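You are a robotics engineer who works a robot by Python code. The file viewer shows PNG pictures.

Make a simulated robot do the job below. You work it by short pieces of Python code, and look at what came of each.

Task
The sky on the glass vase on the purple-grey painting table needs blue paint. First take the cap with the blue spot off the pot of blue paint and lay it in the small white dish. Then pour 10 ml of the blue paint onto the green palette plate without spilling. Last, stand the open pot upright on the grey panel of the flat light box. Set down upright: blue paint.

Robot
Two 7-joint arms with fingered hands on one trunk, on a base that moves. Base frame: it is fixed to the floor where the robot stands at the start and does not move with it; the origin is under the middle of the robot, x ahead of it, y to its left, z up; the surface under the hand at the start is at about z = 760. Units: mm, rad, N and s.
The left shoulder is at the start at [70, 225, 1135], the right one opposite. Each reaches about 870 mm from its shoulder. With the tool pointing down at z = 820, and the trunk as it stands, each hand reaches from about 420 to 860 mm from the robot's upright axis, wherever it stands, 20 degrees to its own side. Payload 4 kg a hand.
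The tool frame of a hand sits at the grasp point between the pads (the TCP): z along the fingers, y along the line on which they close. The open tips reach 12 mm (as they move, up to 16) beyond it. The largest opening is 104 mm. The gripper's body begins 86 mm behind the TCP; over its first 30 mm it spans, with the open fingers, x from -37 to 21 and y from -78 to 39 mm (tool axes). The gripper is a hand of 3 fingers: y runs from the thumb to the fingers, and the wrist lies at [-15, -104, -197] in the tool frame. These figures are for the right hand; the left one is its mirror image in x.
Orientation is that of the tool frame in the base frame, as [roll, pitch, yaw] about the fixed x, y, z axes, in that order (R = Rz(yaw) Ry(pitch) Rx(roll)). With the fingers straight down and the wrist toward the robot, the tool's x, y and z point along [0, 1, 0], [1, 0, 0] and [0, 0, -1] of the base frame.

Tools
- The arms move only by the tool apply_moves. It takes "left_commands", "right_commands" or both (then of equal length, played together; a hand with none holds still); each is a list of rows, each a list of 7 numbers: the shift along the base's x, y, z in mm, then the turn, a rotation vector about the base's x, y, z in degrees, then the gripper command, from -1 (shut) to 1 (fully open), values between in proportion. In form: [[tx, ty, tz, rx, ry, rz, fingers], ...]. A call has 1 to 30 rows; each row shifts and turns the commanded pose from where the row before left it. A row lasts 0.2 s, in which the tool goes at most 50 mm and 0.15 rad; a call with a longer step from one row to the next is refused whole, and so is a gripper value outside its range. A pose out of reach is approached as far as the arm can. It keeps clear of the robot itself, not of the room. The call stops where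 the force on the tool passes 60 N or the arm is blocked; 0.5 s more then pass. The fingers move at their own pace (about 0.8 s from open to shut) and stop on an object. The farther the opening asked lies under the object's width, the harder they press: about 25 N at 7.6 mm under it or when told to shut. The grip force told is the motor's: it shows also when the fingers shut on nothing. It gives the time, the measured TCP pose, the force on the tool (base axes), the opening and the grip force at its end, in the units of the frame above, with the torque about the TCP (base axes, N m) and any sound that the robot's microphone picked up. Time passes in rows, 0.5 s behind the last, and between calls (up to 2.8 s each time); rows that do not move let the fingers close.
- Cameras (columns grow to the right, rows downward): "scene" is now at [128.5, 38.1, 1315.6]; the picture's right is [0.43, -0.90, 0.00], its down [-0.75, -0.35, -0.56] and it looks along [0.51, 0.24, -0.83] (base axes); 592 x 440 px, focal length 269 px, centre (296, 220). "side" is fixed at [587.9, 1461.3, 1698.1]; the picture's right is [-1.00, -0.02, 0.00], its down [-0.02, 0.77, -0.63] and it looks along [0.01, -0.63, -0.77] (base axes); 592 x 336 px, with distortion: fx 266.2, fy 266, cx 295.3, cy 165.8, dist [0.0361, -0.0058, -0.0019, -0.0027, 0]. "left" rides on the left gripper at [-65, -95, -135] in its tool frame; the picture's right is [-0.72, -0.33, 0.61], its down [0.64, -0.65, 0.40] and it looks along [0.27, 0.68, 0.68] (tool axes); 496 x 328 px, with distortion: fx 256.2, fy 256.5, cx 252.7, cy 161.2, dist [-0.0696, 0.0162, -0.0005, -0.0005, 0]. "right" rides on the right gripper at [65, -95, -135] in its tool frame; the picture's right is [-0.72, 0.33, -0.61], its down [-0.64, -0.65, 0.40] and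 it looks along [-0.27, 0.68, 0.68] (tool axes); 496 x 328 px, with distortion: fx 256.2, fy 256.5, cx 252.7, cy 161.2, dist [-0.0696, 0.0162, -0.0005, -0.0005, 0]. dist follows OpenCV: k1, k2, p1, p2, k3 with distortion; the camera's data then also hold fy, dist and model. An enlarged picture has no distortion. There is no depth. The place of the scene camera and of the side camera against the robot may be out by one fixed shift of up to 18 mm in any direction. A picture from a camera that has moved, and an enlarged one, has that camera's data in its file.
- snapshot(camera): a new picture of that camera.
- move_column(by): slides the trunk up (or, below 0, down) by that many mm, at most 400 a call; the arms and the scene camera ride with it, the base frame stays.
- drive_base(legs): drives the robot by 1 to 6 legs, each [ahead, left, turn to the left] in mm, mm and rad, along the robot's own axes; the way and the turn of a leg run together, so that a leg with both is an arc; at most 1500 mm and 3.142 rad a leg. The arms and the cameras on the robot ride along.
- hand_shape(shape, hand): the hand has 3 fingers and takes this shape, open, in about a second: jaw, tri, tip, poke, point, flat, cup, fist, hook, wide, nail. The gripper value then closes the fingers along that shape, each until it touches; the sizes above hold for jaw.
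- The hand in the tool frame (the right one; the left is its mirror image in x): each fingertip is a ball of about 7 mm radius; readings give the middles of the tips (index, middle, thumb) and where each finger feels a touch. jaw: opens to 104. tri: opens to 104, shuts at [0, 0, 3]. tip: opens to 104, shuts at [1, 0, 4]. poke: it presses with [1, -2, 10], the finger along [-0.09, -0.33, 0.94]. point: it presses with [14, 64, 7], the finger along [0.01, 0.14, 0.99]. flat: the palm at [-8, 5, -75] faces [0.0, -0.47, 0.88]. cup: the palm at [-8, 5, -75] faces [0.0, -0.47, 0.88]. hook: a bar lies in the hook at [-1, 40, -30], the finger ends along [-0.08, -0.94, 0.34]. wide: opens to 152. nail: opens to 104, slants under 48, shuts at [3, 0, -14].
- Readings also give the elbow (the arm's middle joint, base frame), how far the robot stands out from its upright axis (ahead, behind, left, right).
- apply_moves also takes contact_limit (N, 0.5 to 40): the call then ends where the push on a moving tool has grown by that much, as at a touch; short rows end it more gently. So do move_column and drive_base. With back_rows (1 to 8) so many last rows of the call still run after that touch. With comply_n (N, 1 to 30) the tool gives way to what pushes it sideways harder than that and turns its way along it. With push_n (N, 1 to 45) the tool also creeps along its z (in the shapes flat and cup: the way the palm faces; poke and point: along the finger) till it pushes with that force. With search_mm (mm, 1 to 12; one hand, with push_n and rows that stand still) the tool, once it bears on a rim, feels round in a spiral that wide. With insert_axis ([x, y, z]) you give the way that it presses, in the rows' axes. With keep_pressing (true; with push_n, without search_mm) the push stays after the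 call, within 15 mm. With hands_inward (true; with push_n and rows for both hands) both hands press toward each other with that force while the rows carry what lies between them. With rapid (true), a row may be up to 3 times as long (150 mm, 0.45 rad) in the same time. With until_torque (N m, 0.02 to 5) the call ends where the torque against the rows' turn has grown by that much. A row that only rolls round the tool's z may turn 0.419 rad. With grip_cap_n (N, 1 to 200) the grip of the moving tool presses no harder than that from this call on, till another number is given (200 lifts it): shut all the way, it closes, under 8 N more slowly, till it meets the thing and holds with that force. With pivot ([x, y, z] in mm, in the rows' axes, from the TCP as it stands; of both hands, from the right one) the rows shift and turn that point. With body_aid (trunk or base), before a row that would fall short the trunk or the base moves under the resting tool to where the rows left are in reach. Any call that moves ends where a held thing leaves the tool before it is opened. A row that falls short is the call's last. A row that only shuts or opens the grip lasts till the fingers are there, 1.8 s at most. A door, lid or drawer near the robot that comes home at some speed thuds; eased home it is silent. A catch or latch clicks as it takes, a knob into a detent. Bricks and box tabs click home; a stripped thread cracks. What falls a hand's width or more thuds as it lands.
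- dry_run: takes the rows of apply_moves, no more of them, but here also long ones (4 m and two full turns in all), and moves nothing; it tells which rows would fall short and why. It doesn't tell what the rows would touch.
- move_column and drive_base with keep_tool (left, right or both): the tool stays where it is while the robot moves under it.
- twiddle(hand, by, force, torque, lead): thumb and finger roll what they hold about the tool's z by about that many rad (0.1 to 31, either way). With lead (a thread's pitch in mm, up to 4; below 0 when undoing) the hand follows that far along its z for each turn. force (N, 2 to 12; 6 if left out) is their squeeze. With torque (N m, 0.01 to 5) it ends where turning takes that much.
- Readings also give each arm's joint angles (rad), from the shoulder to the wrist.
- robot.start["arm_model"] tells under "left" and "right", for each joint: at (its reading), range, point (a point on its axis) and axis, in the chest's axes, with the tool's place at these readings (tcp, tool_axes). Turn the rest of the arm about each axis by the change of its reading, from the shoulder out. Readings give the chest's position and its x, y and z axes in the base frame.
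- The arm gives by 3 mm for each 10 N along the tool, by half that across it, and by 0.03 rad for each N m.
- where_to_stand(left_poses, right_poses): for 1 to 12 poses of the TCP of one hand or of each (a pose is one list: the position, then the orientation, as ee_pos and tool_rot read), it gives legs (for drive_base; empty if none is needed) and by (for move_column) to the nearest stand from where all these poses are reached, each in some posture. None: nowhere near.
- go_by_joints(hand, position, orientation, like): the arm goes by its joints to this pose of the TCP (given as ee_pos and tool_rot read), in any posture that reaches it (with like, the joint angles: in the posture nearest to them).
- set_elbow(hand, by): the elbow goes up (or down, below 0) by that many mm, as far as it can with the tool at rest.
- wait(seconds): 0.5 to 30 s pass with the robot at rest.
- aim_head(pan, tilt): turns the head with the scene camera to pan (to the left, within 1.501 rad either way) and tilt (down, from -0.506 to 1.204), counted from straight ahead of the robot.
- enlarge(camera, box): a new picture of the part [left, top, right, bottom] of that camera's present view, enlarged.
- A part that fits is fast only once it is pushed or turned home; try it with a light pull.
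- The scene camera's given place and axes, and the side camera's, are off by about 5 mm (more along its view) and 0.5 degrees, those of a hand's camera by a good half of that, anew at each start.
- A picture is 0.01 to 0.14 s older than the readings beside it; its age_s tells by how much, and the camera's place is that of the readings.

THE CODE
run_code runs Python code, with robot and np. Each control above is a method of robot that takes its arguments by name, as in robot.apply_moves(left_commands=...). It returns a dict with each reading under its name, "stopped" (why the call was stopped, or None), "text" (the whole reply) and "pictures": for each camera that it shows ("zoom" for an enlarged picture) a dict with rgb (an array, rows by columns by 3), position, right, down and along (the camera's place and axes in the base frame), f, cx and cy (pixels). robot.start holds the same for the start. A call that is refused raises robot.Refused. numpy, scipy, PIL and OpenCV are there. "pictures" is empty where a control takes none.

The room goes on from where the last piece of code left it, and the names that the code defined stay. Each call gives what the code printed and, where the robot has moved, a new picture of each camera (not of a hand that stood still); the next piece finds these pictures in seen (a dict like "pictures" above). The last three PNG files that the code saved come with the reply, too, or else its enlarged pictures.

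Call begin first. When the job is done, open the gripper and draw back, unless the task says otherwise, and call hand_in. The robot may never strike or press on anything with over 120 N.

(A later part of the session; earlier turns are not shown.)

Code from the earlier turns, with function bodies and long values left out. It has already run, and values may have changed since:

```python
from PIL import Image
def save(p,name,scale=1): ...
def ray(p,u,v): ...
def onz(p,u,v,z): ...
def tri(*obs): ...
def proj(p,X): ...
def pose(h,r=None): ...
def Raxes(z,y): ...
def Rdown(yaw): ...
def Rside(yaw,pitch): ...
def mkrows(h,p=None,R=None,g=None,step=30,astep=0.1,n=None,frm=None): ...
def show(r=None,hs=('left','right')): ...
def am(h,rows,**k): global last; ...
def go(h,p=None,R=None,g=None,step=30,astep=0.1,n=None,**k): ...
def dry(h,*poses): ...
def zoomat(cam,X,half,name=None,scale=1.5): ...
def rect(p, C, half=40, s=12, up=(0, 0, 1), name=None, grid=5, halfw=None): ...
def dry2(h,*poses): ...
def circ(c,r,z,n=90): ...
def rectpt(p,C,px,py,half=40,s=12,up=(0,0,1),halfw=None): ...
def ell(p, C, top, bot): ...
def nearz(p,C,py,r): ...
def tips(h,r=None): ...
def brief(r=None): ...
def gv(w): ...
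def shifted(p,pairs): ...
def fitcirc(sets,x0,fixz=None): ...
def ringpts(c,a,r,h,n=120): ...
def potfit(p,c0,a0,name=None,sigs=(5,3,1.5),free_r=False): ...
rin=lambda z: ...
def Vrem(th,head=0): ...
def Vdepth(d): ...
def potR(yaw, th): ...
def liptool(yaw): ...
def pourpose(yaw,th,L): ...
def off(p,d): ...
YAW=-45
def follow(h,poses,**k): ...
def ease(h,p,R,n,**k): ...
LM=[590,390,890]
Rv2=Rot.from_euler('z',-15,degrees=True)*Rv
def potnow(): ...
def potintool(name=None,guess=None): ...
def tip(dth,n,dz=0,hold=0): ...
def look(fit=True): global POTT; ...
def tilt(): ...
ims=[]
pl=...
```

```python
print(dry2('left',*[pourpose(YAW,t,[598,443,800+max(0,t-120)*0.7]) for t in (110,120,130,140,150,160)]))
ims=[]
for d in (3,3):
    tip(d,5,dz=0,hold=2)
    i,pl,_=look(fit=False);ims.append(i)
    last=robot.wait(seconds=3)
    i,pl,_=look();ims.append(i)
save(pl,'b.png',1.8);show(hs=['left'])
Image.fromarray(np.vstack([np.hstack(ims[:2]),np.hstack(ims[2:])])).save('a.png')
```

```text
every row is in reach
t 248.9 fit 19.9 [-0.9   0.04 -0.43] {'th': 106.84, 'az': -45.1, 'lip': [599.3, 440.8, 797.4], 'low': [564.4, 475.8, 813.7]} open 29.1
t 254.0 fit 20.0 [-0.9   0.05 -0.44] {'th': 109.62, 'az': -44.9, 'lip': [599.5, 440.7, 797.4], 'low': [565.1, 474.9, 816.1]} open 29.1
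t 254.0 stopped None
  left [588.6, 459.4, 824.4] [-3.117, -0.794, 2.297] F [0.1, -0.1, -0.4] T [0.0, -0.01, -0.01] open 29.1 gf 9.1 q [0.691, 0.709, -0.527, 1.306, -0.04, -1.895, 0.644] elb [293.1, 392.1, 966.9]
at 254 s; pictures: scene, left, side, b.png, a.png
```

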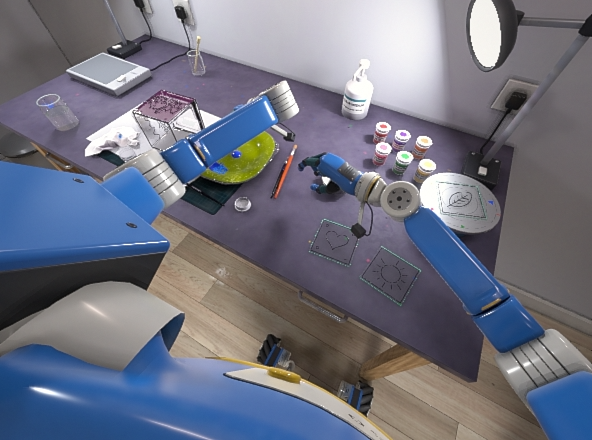

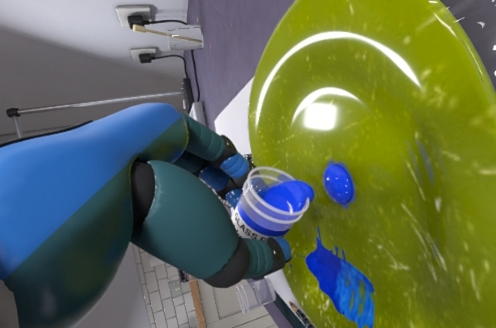

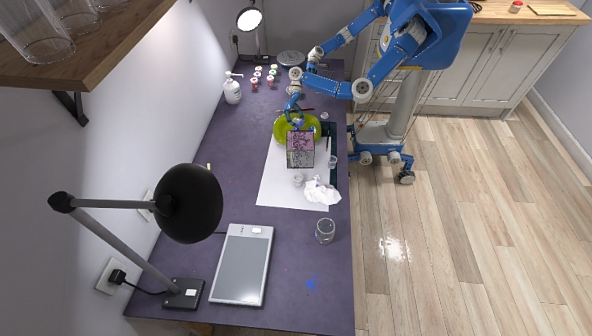

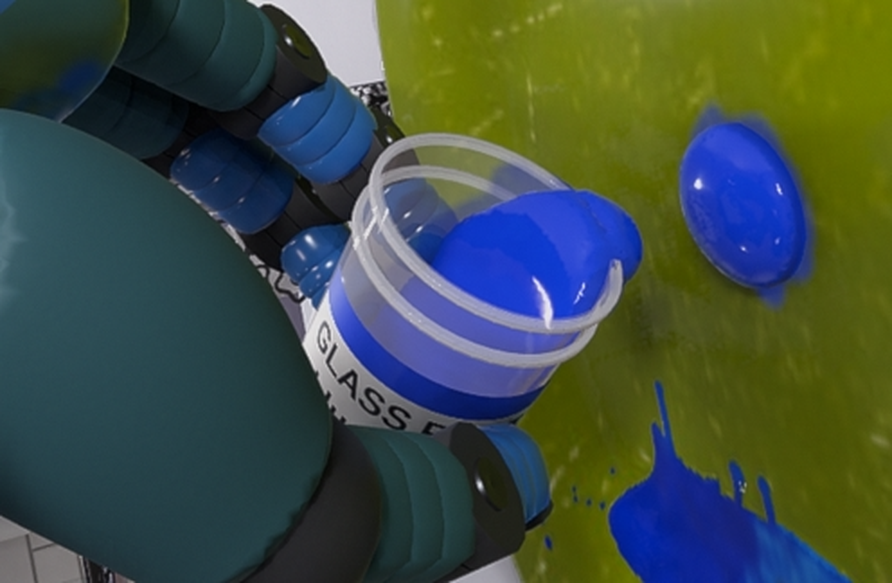

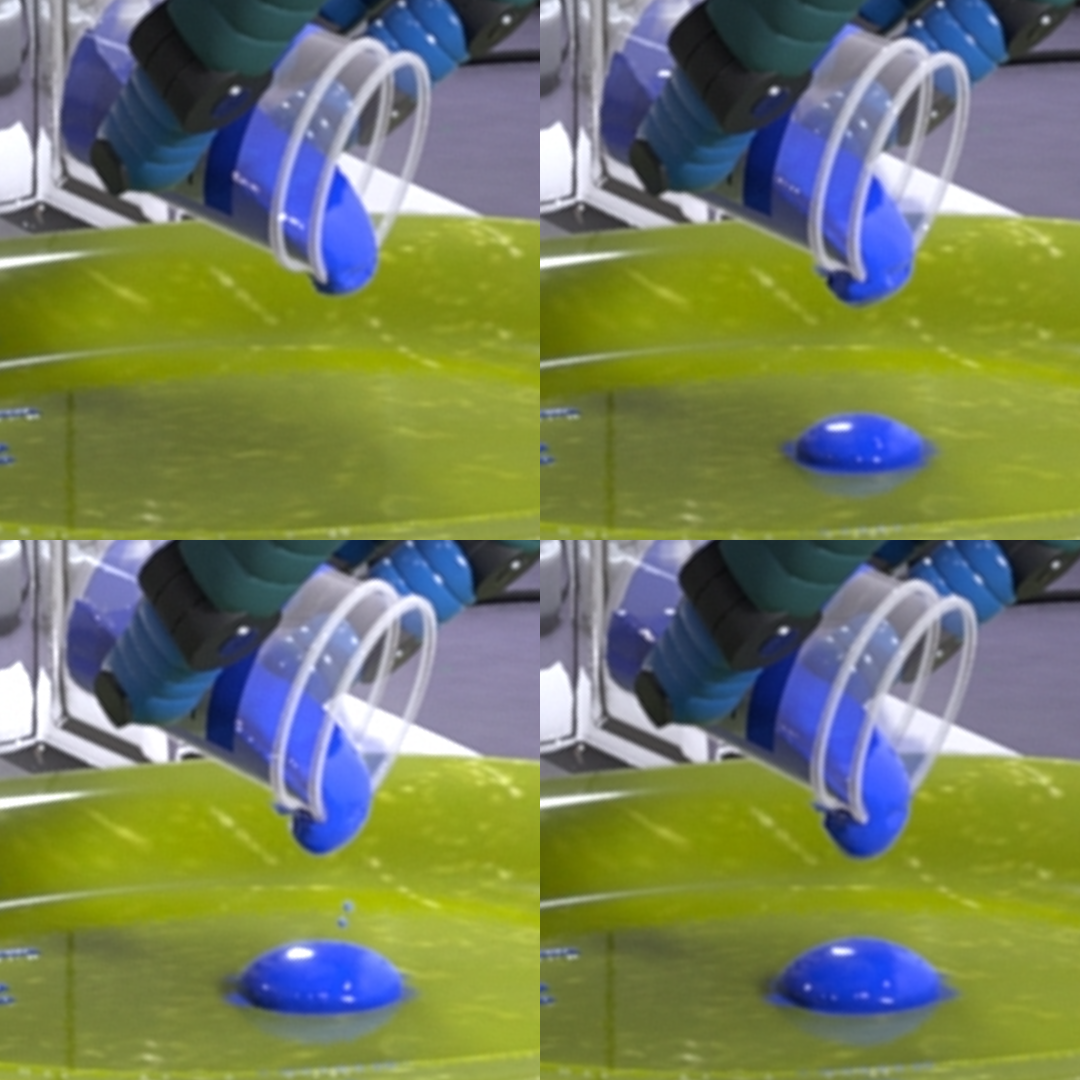

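```python
from scipy import ndimage as ndi
HC=np.array([598,442,772.])
def heap(name=None,s=10):
    zq=zoomat('right',HC+[0,0,12],30)
    im=rect(zq,HC,half=26,halfw=36,s=s);f=im.astype(float)
    m=(f[...,2]-f[...,1]>55)|((f[...,2]>200)&(f[...,2]-f[...,1]>0))
    m=ndi.binary_fill_holes(ndi.binary_opening(m,np.ones((5,5))))
    lab,nl=ndi.label(m);k=lab[int(26*s+2*s),36*s]
    if k==0: k=1+np.argmax(ndi.sum(m[20*s:],lab[20*s:],range(1,nl+1)))
    m=lab==k;ys,xs=np.where(m)
    o=np.array(zq['position']);te=(o[2]-HC[2])/np.linalg.norm((HC-o)[:2])
    w=m.sum(1);W=np.sort(w)[-int(2.0*s)]/s;R=W/2;top=ys.min()/s;bot=ys.max()/s
    hs=bot-top-R*te;h=np.sqrt(max(hs**2-(R*te)**2,0));A=m.sum()/s/s
    out=im.copy();out[m^ndi.binary_erosion(m)]=[255,0,0]
    print('t',last['t'],'W %.1f Wmax %.1f h %.1f area %.0f V ell %.2f cap %.2f'%(W,w.max()/s,h,A,2/3*np.pi*R*R*h/1000,np.pi*hs*(3*R*R+hs*hs)/6000))
    return out
ims=[heap()]
for i in range(3):
    last=robot.wait(seconds=2);ims.append(heap())
Image.fromarray(np.vstack([np.hstack(ims[:2]),np.hstack(ims[2:])])).save('a.png')
i,pl,_=look();save(pl,'b.png',1.8)
```

```text
t 254.0 W 25.1 Wmax 25.4 h 8.7 area 244 V ell 2.88 cap 2.71
t 256.0 W 25.4 Wmax 25.9 h 8.7 area 248 V ell 2.93 cap 2.75
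t 258.0 W 25.3 Wmax 25.6 h 8.7 area 247 V ell 2.91 cap 2.74
t 260.0 W 25.5 Wmax 25.9 h 8.6 area 249 V ell 2.94 cap 2.76
t 260.0 fit 20.0 [-0.9   0.05 -0.44] {'th': 109.62, 'az': -44.9, 'lip': [599.5, 440.6, 797.5], 'low': [565.1, 474.8, 816.2]} open 29.1
at 260 s; pictures: scene, side, a.png, b.png
```

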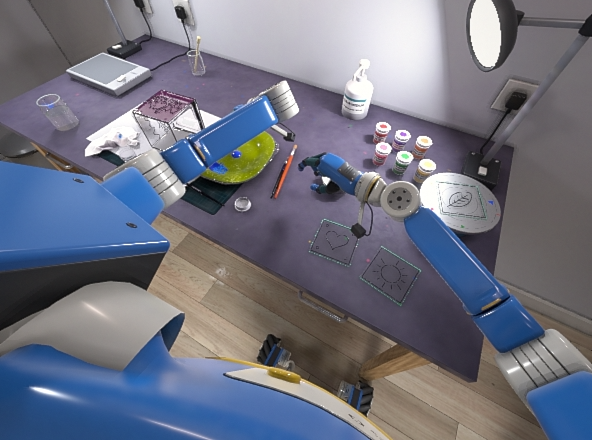

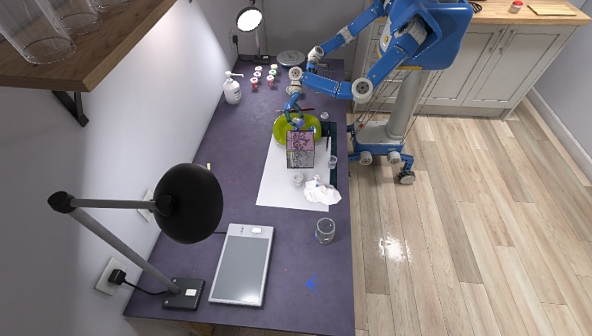

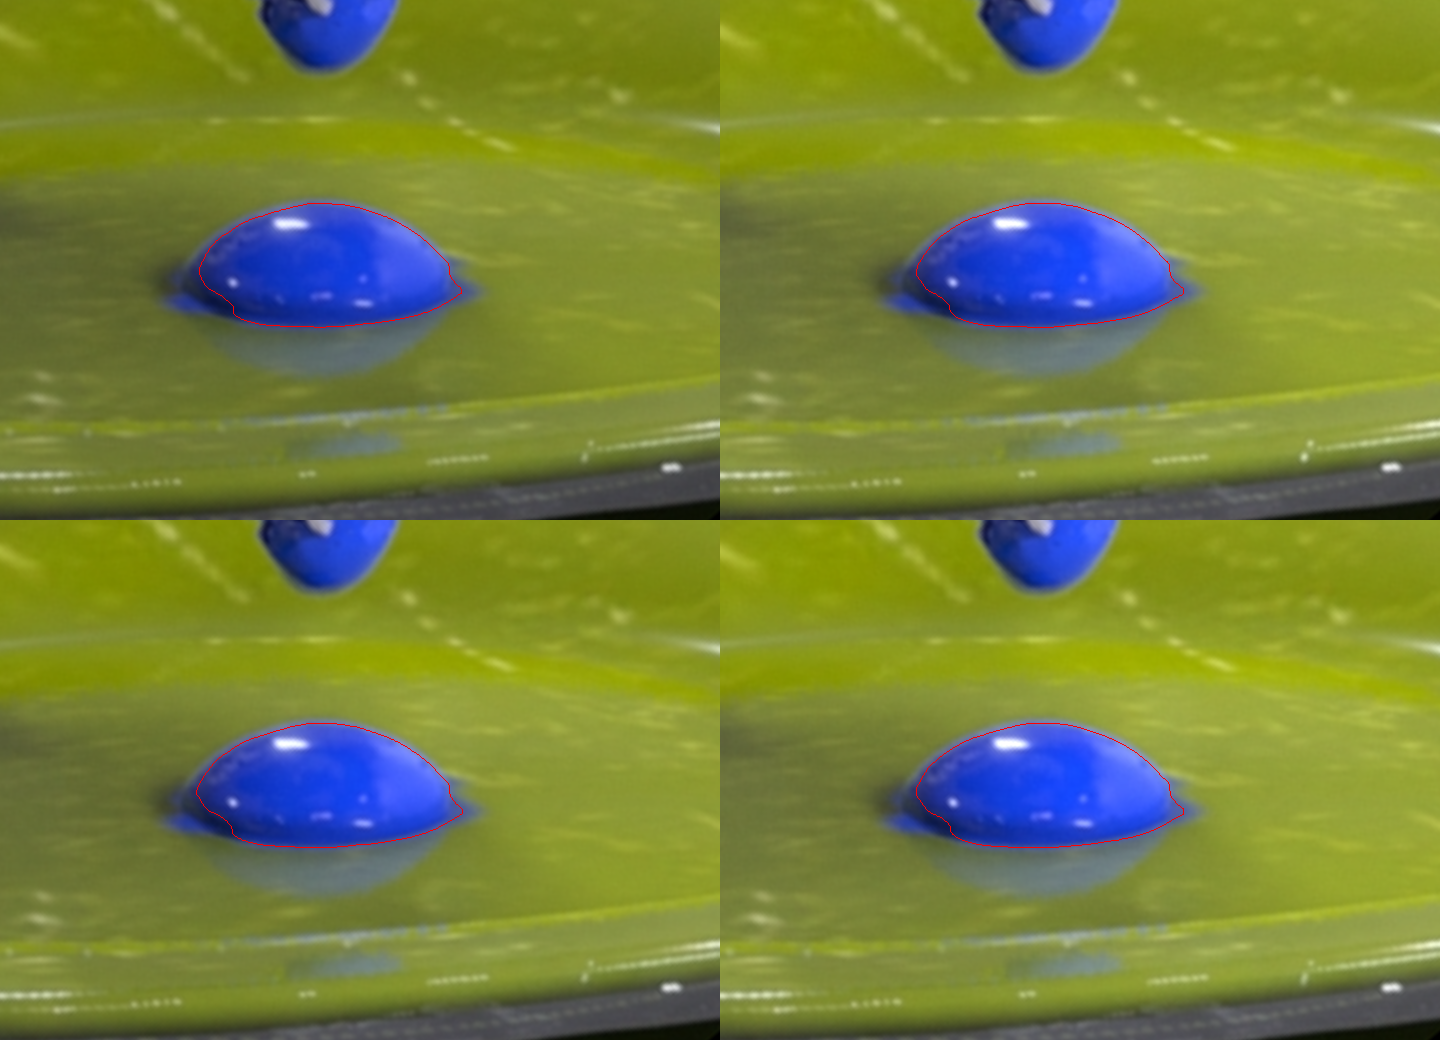

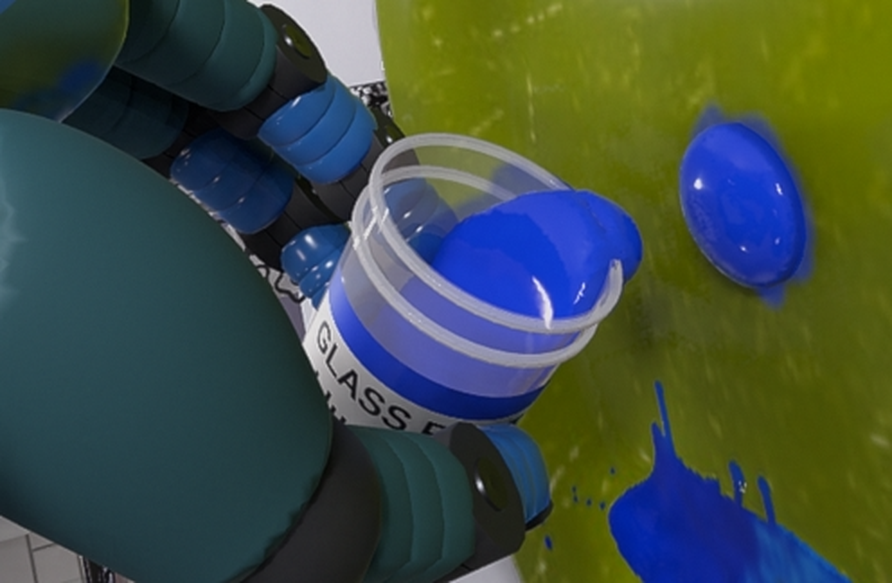

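```python
def heap(name=None,s=10,quiet=False):
    zq=zoomat('right',HC+[0,0,12],30)
    im=rect(zq,HC+[0,0,6],half=26,halfw=36,s=s);f=im.astype(float)
    m=(f[...,2]>1.22*f[...,1])|((f[...,2]>200)&(f[...,2]-f[...,1]>0))
    m=ndi.binary_fill_holes(m);yy,xx=np.mgrid[-25:26,-25:26];m=ndi.binary_opening(m,xx**2+yy**2<=625)
    lab,nl=ndi.label(m);k=lab[int(34*s),32*s]
    if k==0: k=1+np.argmax(ndi.sum(m[26*s:],lab[26*s:],range(1,nl+1)))
    m=lab==k;ys,xs=np.where(m)
    o=np.array(zq['position']);te=(o[2]-HC[2])/np.linalg.norm((HC-o)[:2])
    w=m.sum(1);W=np.sort(w)[-int(2.0*s)]/s;R=W/2;top=ys.min()/s;bot=ys.max()/s
    hs=bot-top-R*te;h=np.sqrt(max(hs**2-(R*te)**2,0));A=m.sum()/s/s
    out=im.copy();out[m^ndi.binary_erosion(m)]=[255,0,0]
    print('t',last['t'],'W %.1f Wmax %.1f h %.1f area %.0f V ell %.2f cap %.2f'%(W,w.max()/s,h,A,2/3*np.pi*R*R*h/1000,np.pi*hs*(3*R*R+hs*hs)/6000))
    heap.V=np.pi*hs*(3*R*R+hs*hs)/6000
    return out
ims=[heap()]
for i in range(3):
    tip(2,4,dz=0.7,hold=2);last=robot.wait(seconds=3);ims.append(heap());_,pl,_=look()
    if heap.V>6.5: break
while len(ims)<4: ims.append(ims[-1]*0)
Image.fromarray(np.vstack([np.hstack(ims[:2]),np.hstack(ims[2:])])).save('a.png')
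save(pl,'b.png',1.8);show(hs=['left'])
```

```text
t 260.0 W 27.3 Wmax 27.7 h 8.9 area 273 V ell 3.46 cap 3.22
t 264.4 W 34.1 Wmax 34.4 h 10.0 area 397 V ell 6.07 cap 5.62
t 264.4 fit 20.4 [-0.9   0.05 -0.43] {'th': 111.87, 'az': -44.9, 'lip': [598.7, 441.3, 799.3], 'low': [564.8, 474.9, 819.9]} open 29.1
t 268.8 W 35.5 Wmax 35.8 h 10.7 area 447 V ell 7.05 cap 6.53
t 268.8 fit 21.6 [-0.89  0.04 -0.44] {'th': 112.81, 'az': -44.9, 'lip': [599.7, 441.0, 798.6], 'low': [566.1, 474.5, 820.0]} open 29.1
t 268.8 stopped None
  left [589.2, 457.9, 826.0] [-3.109, -0.859, 2.294] F [0.1, 0.4, 0.5] T [-0.01, -0.01, 0.01] open 29.1 gf 8.8 q [0.723, 0.693, -0.565, 1.258, -0.063, -1.915, 0.616] elb [302.8, 390.4, 969.0]
at 269 s; pictures: scene, left, side, a.png, b.png
```

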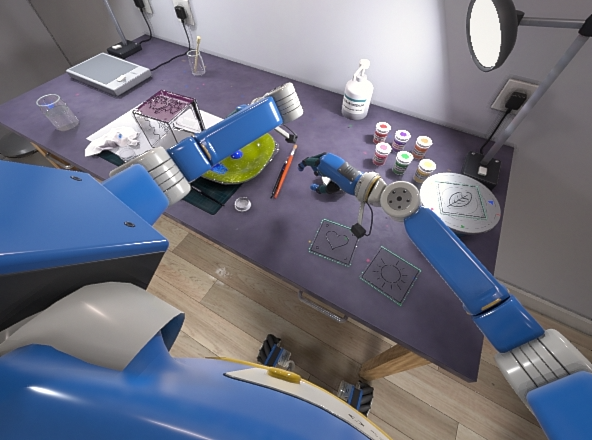

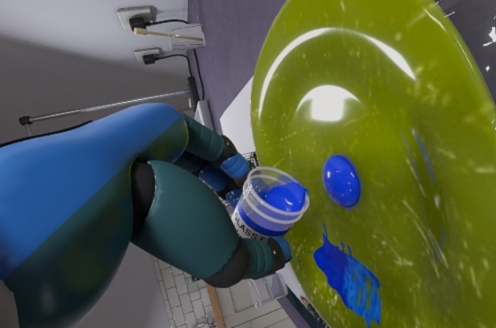

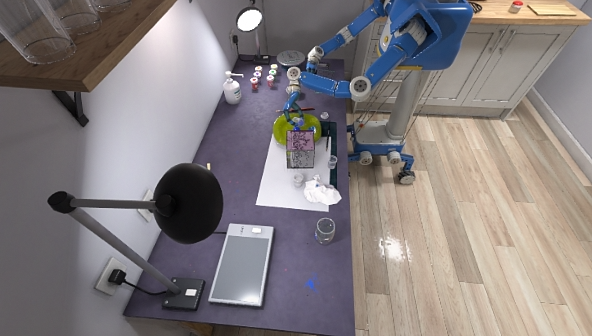

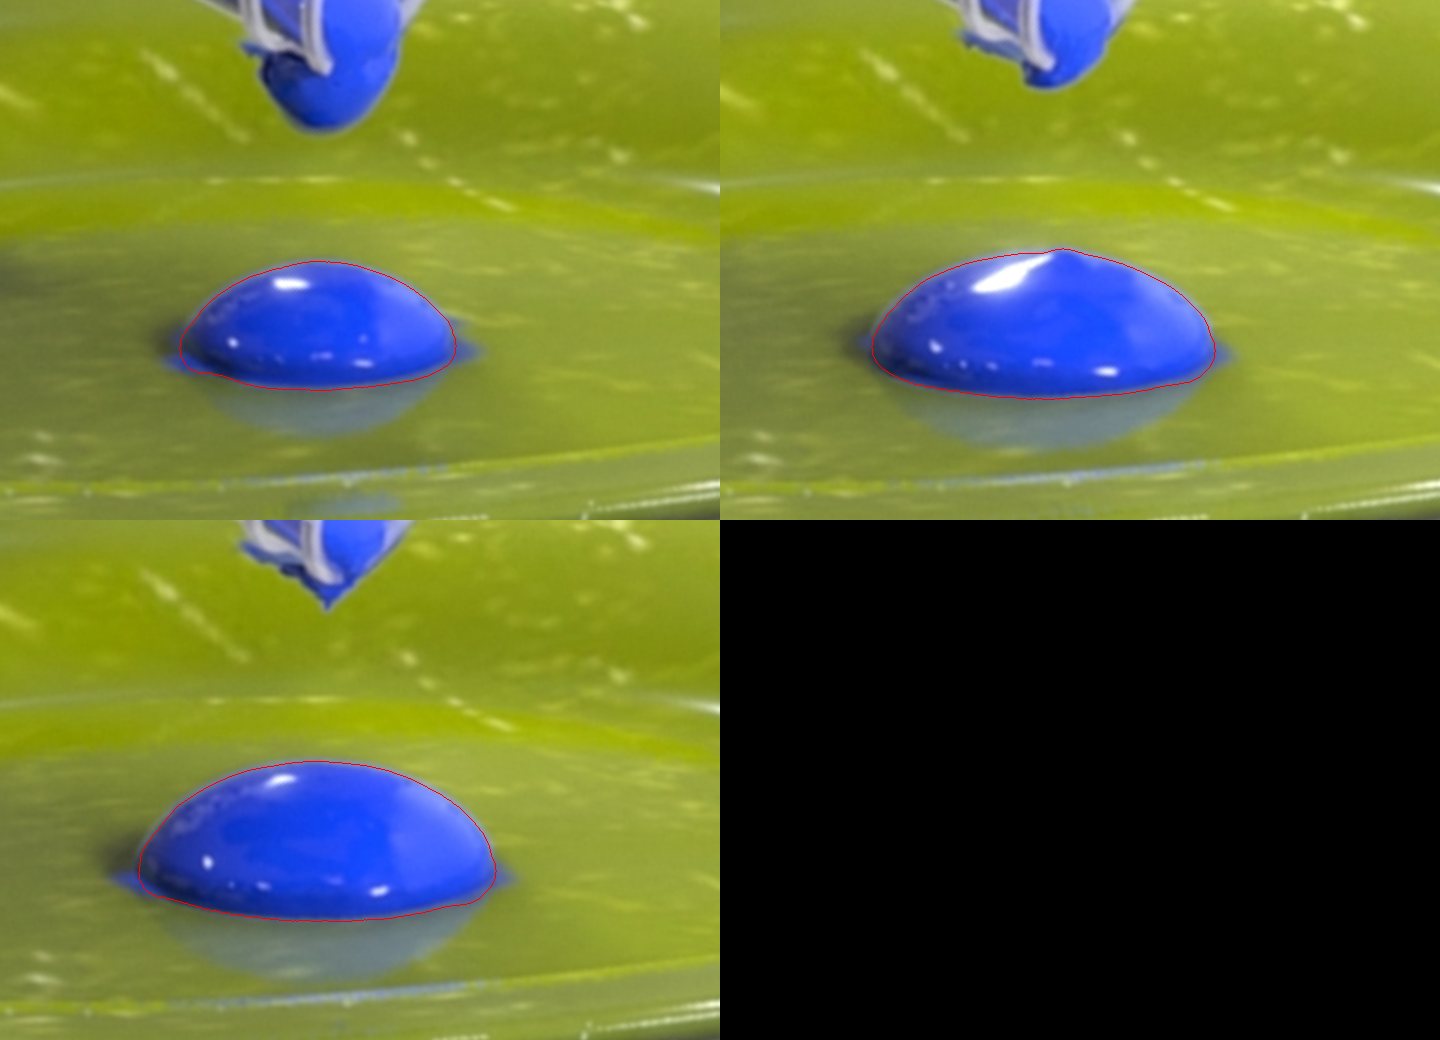

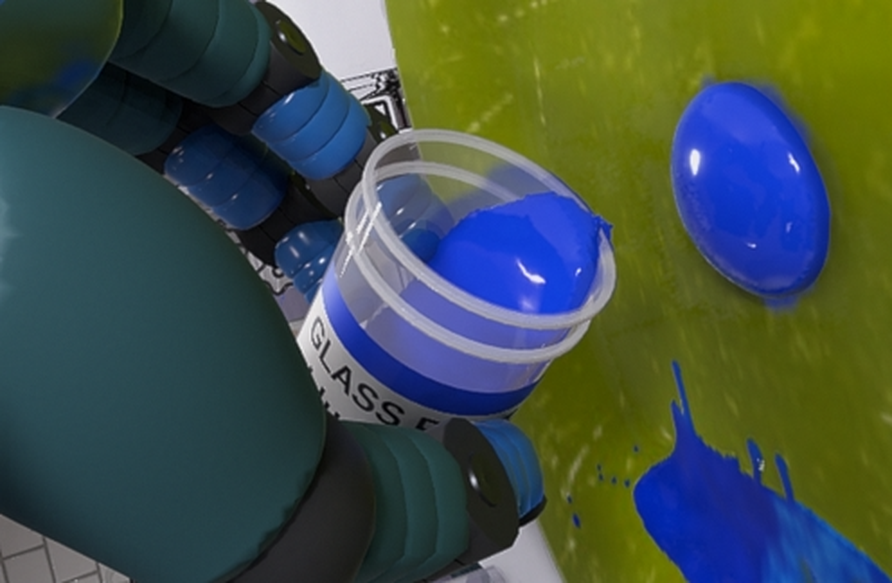

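```python
plH1=zoomat('left',HC,45);zrH1=zoomat('right',HC+[0,0,12],30)
POTT=(np.array([-24.0,-1.8,-10.7]),np.array([-0.9,0.045,-0.435])/np.linalg.norm([-0.9,0.045,-0.435]))
ease('left',*pourpose(YAW,85,[599,442,810]),10)
ease('left',*pourpose(YAW,45,[599,442,835]),12)
ease('left',*pourpose(YAW,0,LM),16)
last=robot.wait(seconds=5)
P,s,pl=potintool();print(P,s);save(pl,'b.png',1.8)
if s>18: POTT=P
c,a=potnow();print(c,np.degrees(a[:2]))
zm1=zoomat('right',c-a*26,30);im=rect(zm1,c-a*26,name='a.png',half=36)
zz=zoomat('scene',c-a*20,16,'c.png')
```

```text
(array([-23.43,  -2.42,  -9.97]), array([-0.9 ,  0.03, -0.44])) 22.207866770367158
[575.66 402.26 890.32] [-1.19 -0.07]
at 283 s; pictures: scene, left, side, b.png, a.png, c.png
```

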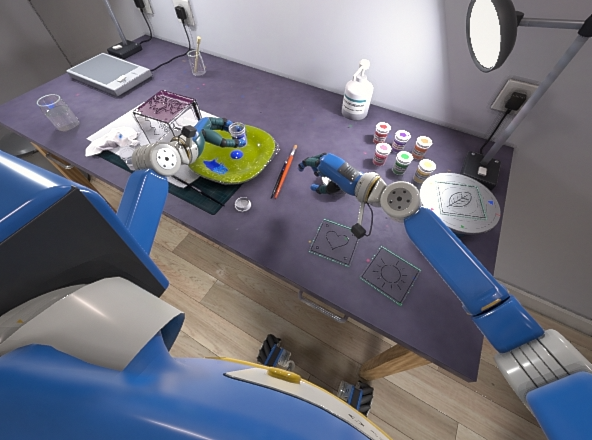

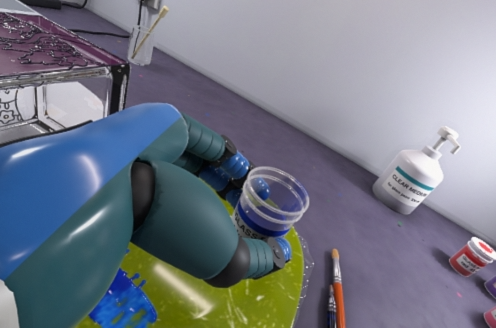

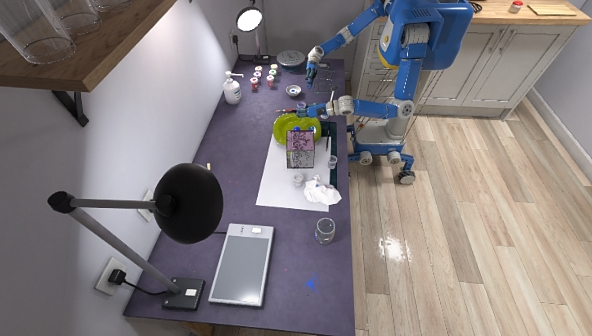

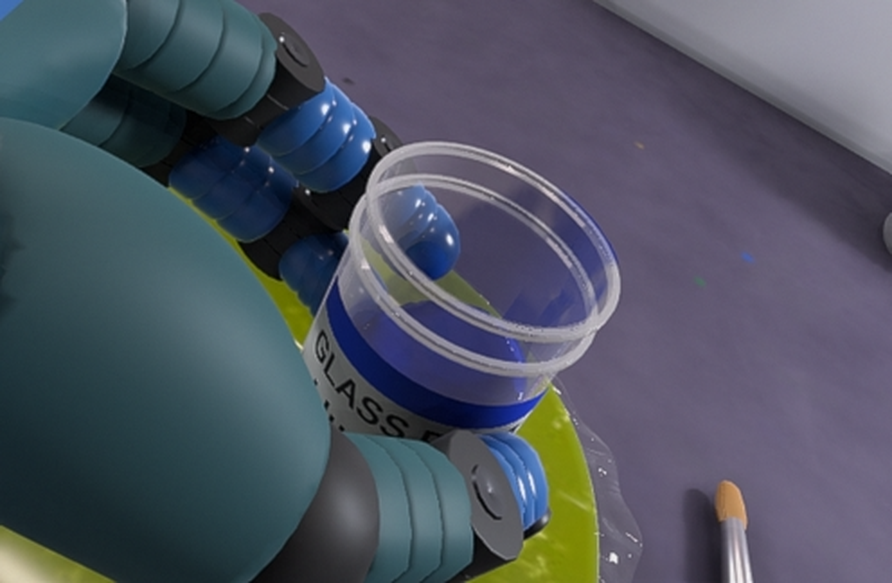

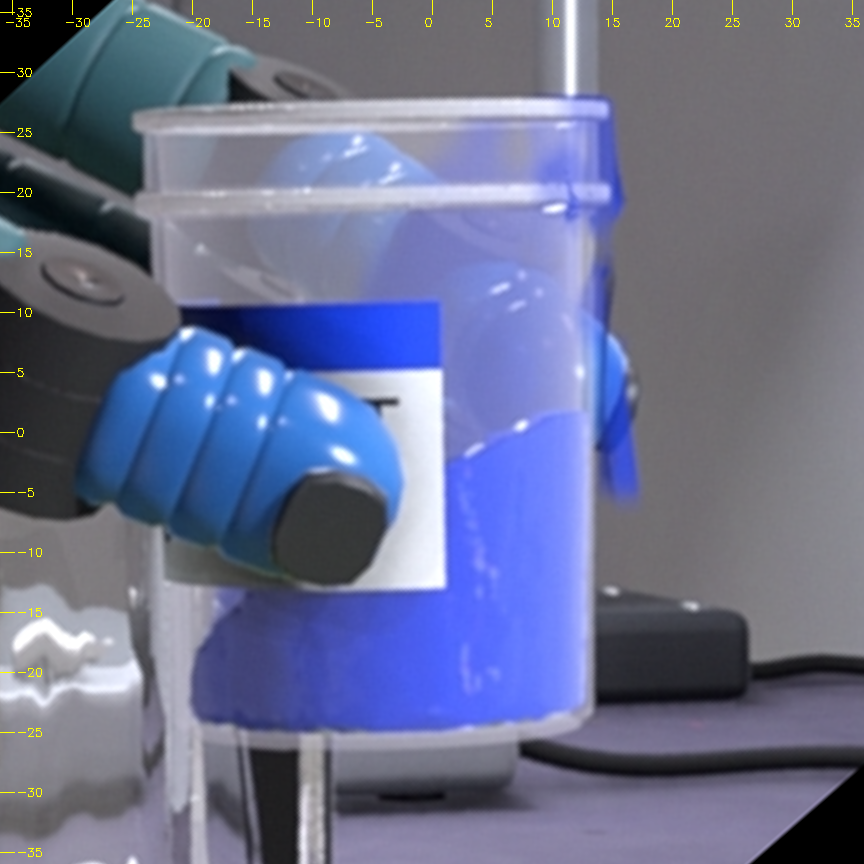

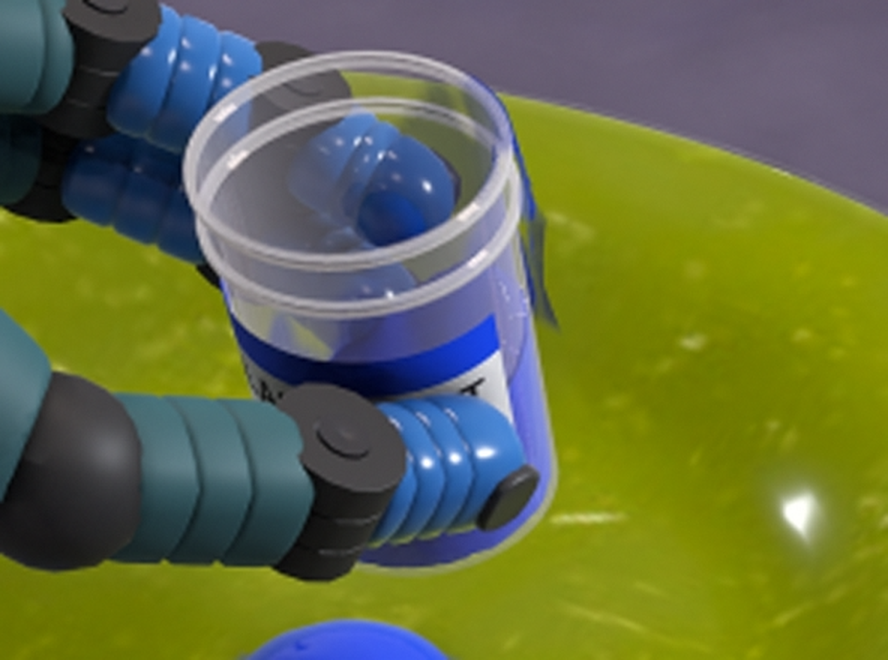

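```python
zz=zoomat('scene',[585,420,775],42,'c.png',1.6)
LM2=np.array([590,400,930.])
print(dry2('left',pourpose(YAW,0,LM2),pourpose(YAW,-25,LM2),pourpose(YAW,-45,LM2+[0,0,10])))
ease('left',*pourpose(YAW,0,LM2),5)
ease('left',*pourpose(YAW,-28,LM2),10)
last=robot.wait(seconds=3);show(hs=['left'])
ease('left',*pourpose(YAW,0,LM),10)
def potview(name=None,s=12):
    global POTT
    P,sc,pl=potintool()
    if sc>18: POTT=P
    c,a=potnow();print('fit',sc,P[1],'rim',c,'lean',np.degrees(a[:2]))
    C=c-a*26+[-4.5,0,0];zm=zoomat('right',C,30);return rect(zm,C,name=name,half=32,halfw=30,s=s),zm,C,pl
im,zm2,Cm2,pl=potview('a.png');save(pl,'b.png',1.8)
```

```text
every row is in reach
t 289.6 stopped None
  left [587.4, 408.5, 898.1] [0.779, 1.537, 0.008] F [-0.4, 1.0, -0.5] T [-0.05, 0.02, 0.02] open 29.1 gf 9.4 q [-0.026, 0.278, 0.487, 1.705, 1.539, -0.597, 0.372] elb [87.5, 327.4, 830.9]
fit 21.37298287813363 [-0.89  0.04 -0.45] rim [575.38 402.65 889.76] lean [-0.2   0.68]
at 292 s; pictures: scene, side, c.png, a.png, b.png
```

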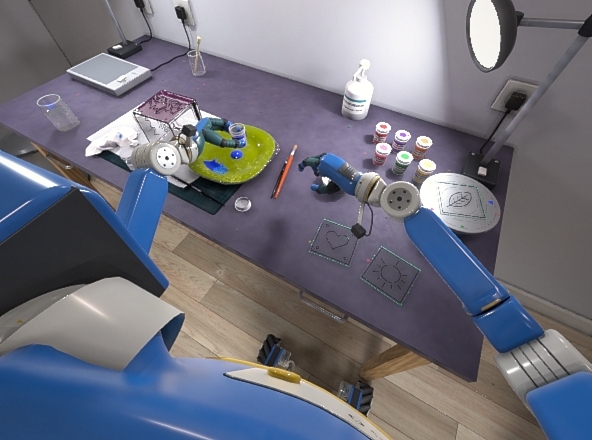

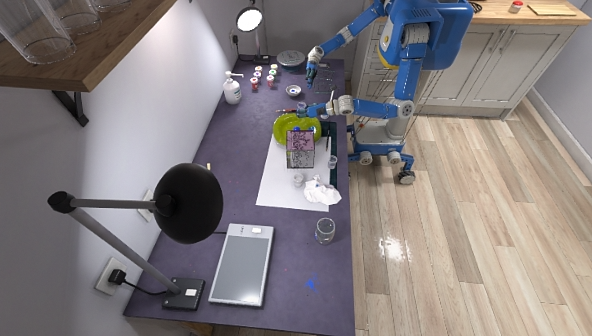

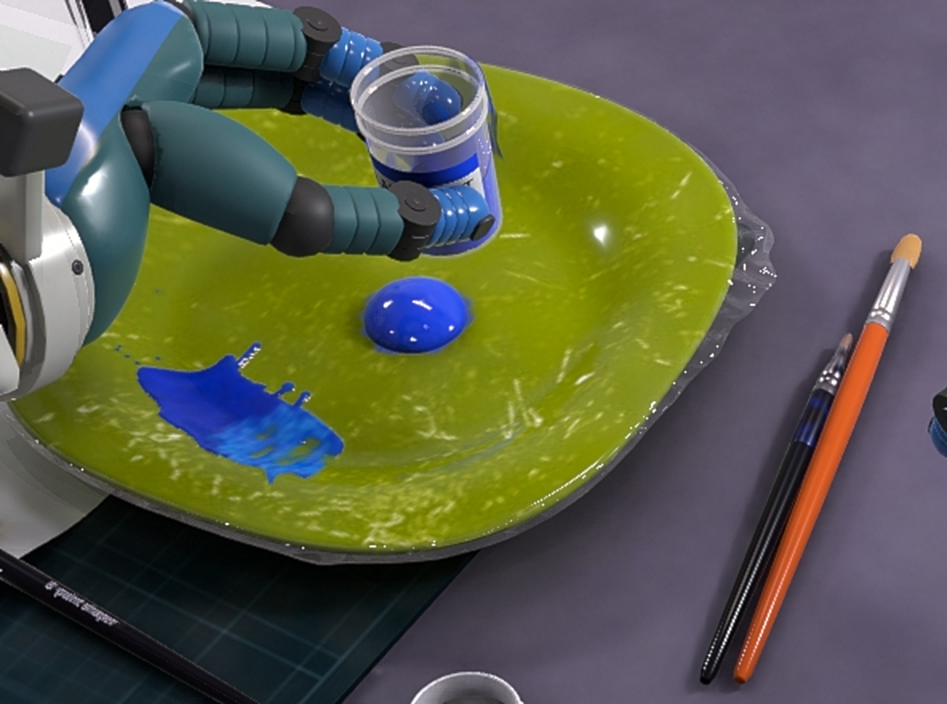

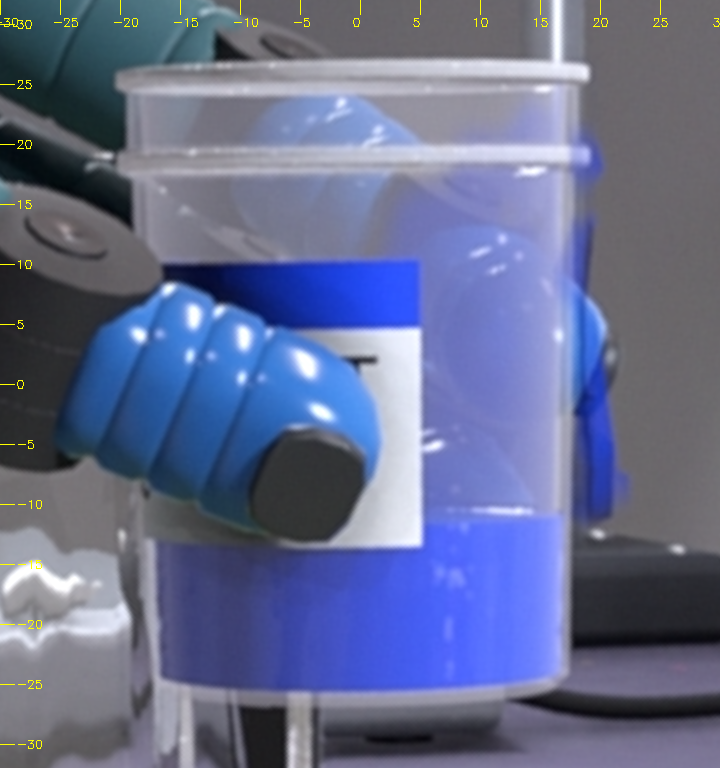

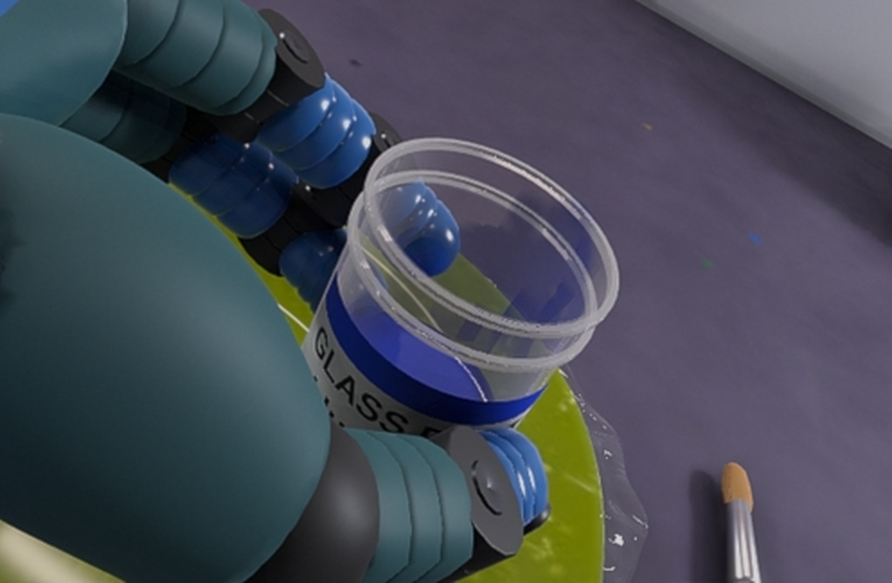

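```python
print(Vdepth(13.85),Vdepth(21.7)-Vdepth(13.85))
ease('left',*pourpose(YAW,35,[598,430,855]),12)
ease('left',*pourpose(YAW,70,[600,442,815]),12)
ease('left',*pourpose(YAW,92,[600,442,803]),12)
last=robot.wait(seconds=2)
ims=[];i,pl,_=look();ims.append(i)
for d in (4,4,3):
    tip(d,6,hold=2);last=robot.wait(seconds=2)
    i,pl,_=look();ims.append(i);heap()
    if heap.V>7.0: break
while len(ims)<4: ims.append(ims[-1]*0)
save(pl,'b.png',1.8);show(hs=['left'])
Image.fromarray(np.vstack([np.hstack(ims[:2]),np.hstack(ims[2:])])).save('a.png')
```

```text
12.926635123218343 7.626816441326017
t 303.1 fit 24.7 [-0.89  0.06 -0.44] {'th': 92.29, 'az': -43.6, 'lip': [599.7, 440.0, 804.3], 'low': [562.0, 475.8, 807.7]} open 28.6
t 306.8 fit 24.6 [-0.89  0.06 -0.45] {'th': 96.16, 'az': -43.6, 'lip': [599.6, 438.8, 803.7], 'low': [562.3, 474.3, 810.7]} open 28.6
t 306.8 W 35.4 Wmax 35.7 h 11.1 area 452 V ell 7.28 cap 6.76
t 310.7 fit 24.6 [-0.89  0.05 -0.45] {'th': 99.74, 'az': -43.9, 'lip': [599.8, 440.4, 803.5], 'low': [563.0, 475.8, 813.6]} open 28.6
t 310.7 W 35.4 Wmax 35.7 h 11.2 area 452 V ell 7.36 cap 6.83
t 314.3 fit 24.6 [-0.89  0.05 -0.45] {'th': 102.73, 'az': -44.3, 'lip': [599.2, 439.0, 804.6], 'low': [563.1, 474.2, 817.3]} open 28.6
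t 314.3 W 35.4 Wmax 35.7 h 11.2 area 453 V ell 7.36 cap 6.83
t 314.3 stopped None
  left [587.6, 458.2, 827.7] [-3.123, -0.692, 2.307] F [0.0, -0.5, 1.0] T [0.01, 0.01, -0.02] open 28.6 gf 8.5 q [0.654, 0.744, -0.48, 1.388, 0.021, -1.883, 0.693] elb [284.1, 408.9, 968.0]
at 314 s; pictures: scene, left, side, b.png, a.png
```

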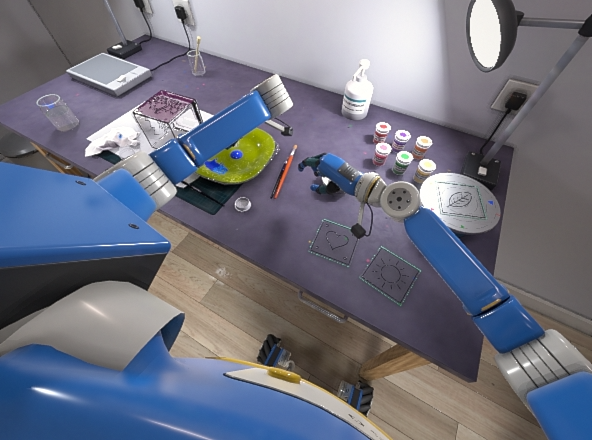

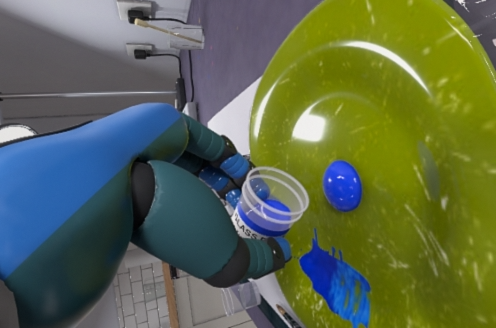

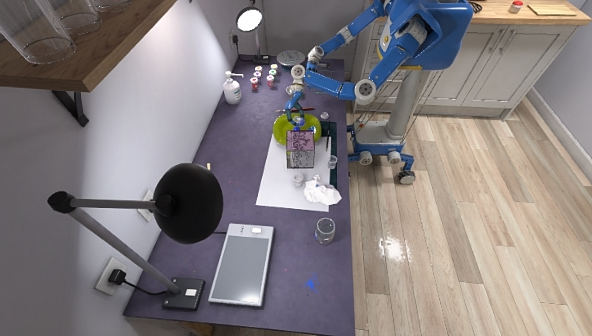

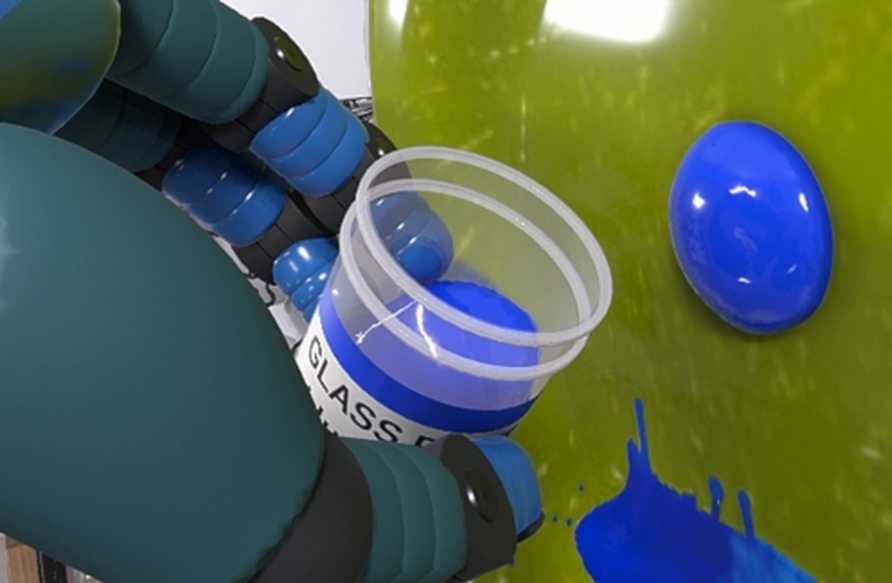

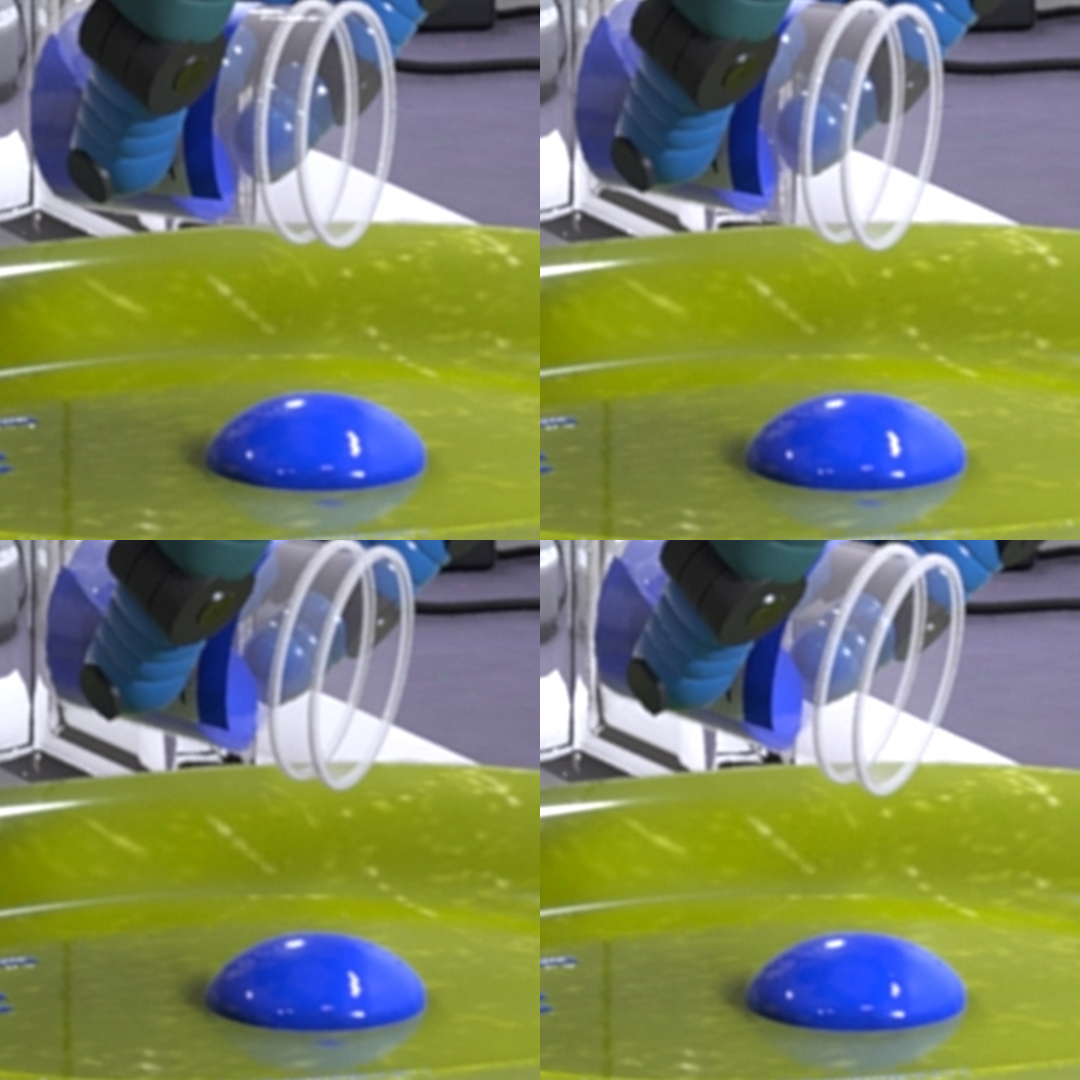

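```python
ims=[]
for d in (3,3,3,3):
    tip(d,5,hold=2);last=robot.wait(seconds=2.5)
    i,pl,_=look();ims.append(i);heap()
    if heap.V>7.1: break
while len(ims)<4: ims.append(ims[-1]*0)
save(pl,'b.png',1.8);show(hs=['left'])
Image.fromarray(np.vstack([np.hstack(ims[:2]),np.hstack(ims[2:])])).save('a.png')
```

```text
t 318.4 fit 24.4 [-0.89  0.05 -0.46] {'th': 105.45, 'az': -43.9, 'lip': [599.8, 438.4, 804.2], 'low': [563.9, 473.0, 819.4]} open 28.6
t 318.4 W 35.4 Wmax 35.7 h 11.2 area 453 V ell 7.36 cap 6.83
t 322.4 fit 24.5 [-0.89  0.05 -0.46] {'th': 108.15, 'az': -44.2, 'lip': [598.9, 439.5, 804.5], 'low': [563.8, 473.7, 822.0]} open 28.6
t 322.4 W 35.4 Wmax 35.7 h 11.1 area 454 V ell 7.28 cap 6.76
t 326.6 fit 24.1 [-0.89  0.05 -0.46] {'th': 111.24, 'az': -44.1, 'lip': [601.1, 439.2, 804.4], 'low': [566.6, 472.6, 824.5]} open 28.6
t 326.6 W 35.4 Wmax 35.6 h 11.2 area 454 V ell 7.35 cap 6.83
t 330.6 fit 23.7 [-0.89  0.05 -0.46] {'th': 114.32, 'az': -44.0, 'lip': [598.9, 438.7, 804.6], 'low': [565.3, 471.3, 827.2]} open 28.6
t 330.6 W 35.4 Wmax 35.6 h 11.2 area 454 V ell 7.35 cap 6.83
t 330.6 stopped None
  left [589.7, 454.6, 831.8] [-3.115, -0.899, 2.307] F [-0.9, 0.0, -0.3] T [0.01, 0.02, -0.01] open 28.6 gf 9.3 q [0.756, 0.688, -0.611, 1.229, -0.061, -1.943, 0.616] elb [310.1, 384.1, 979.4]
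at 331 s; pictures: scene, left, side, b.png, a.png
```

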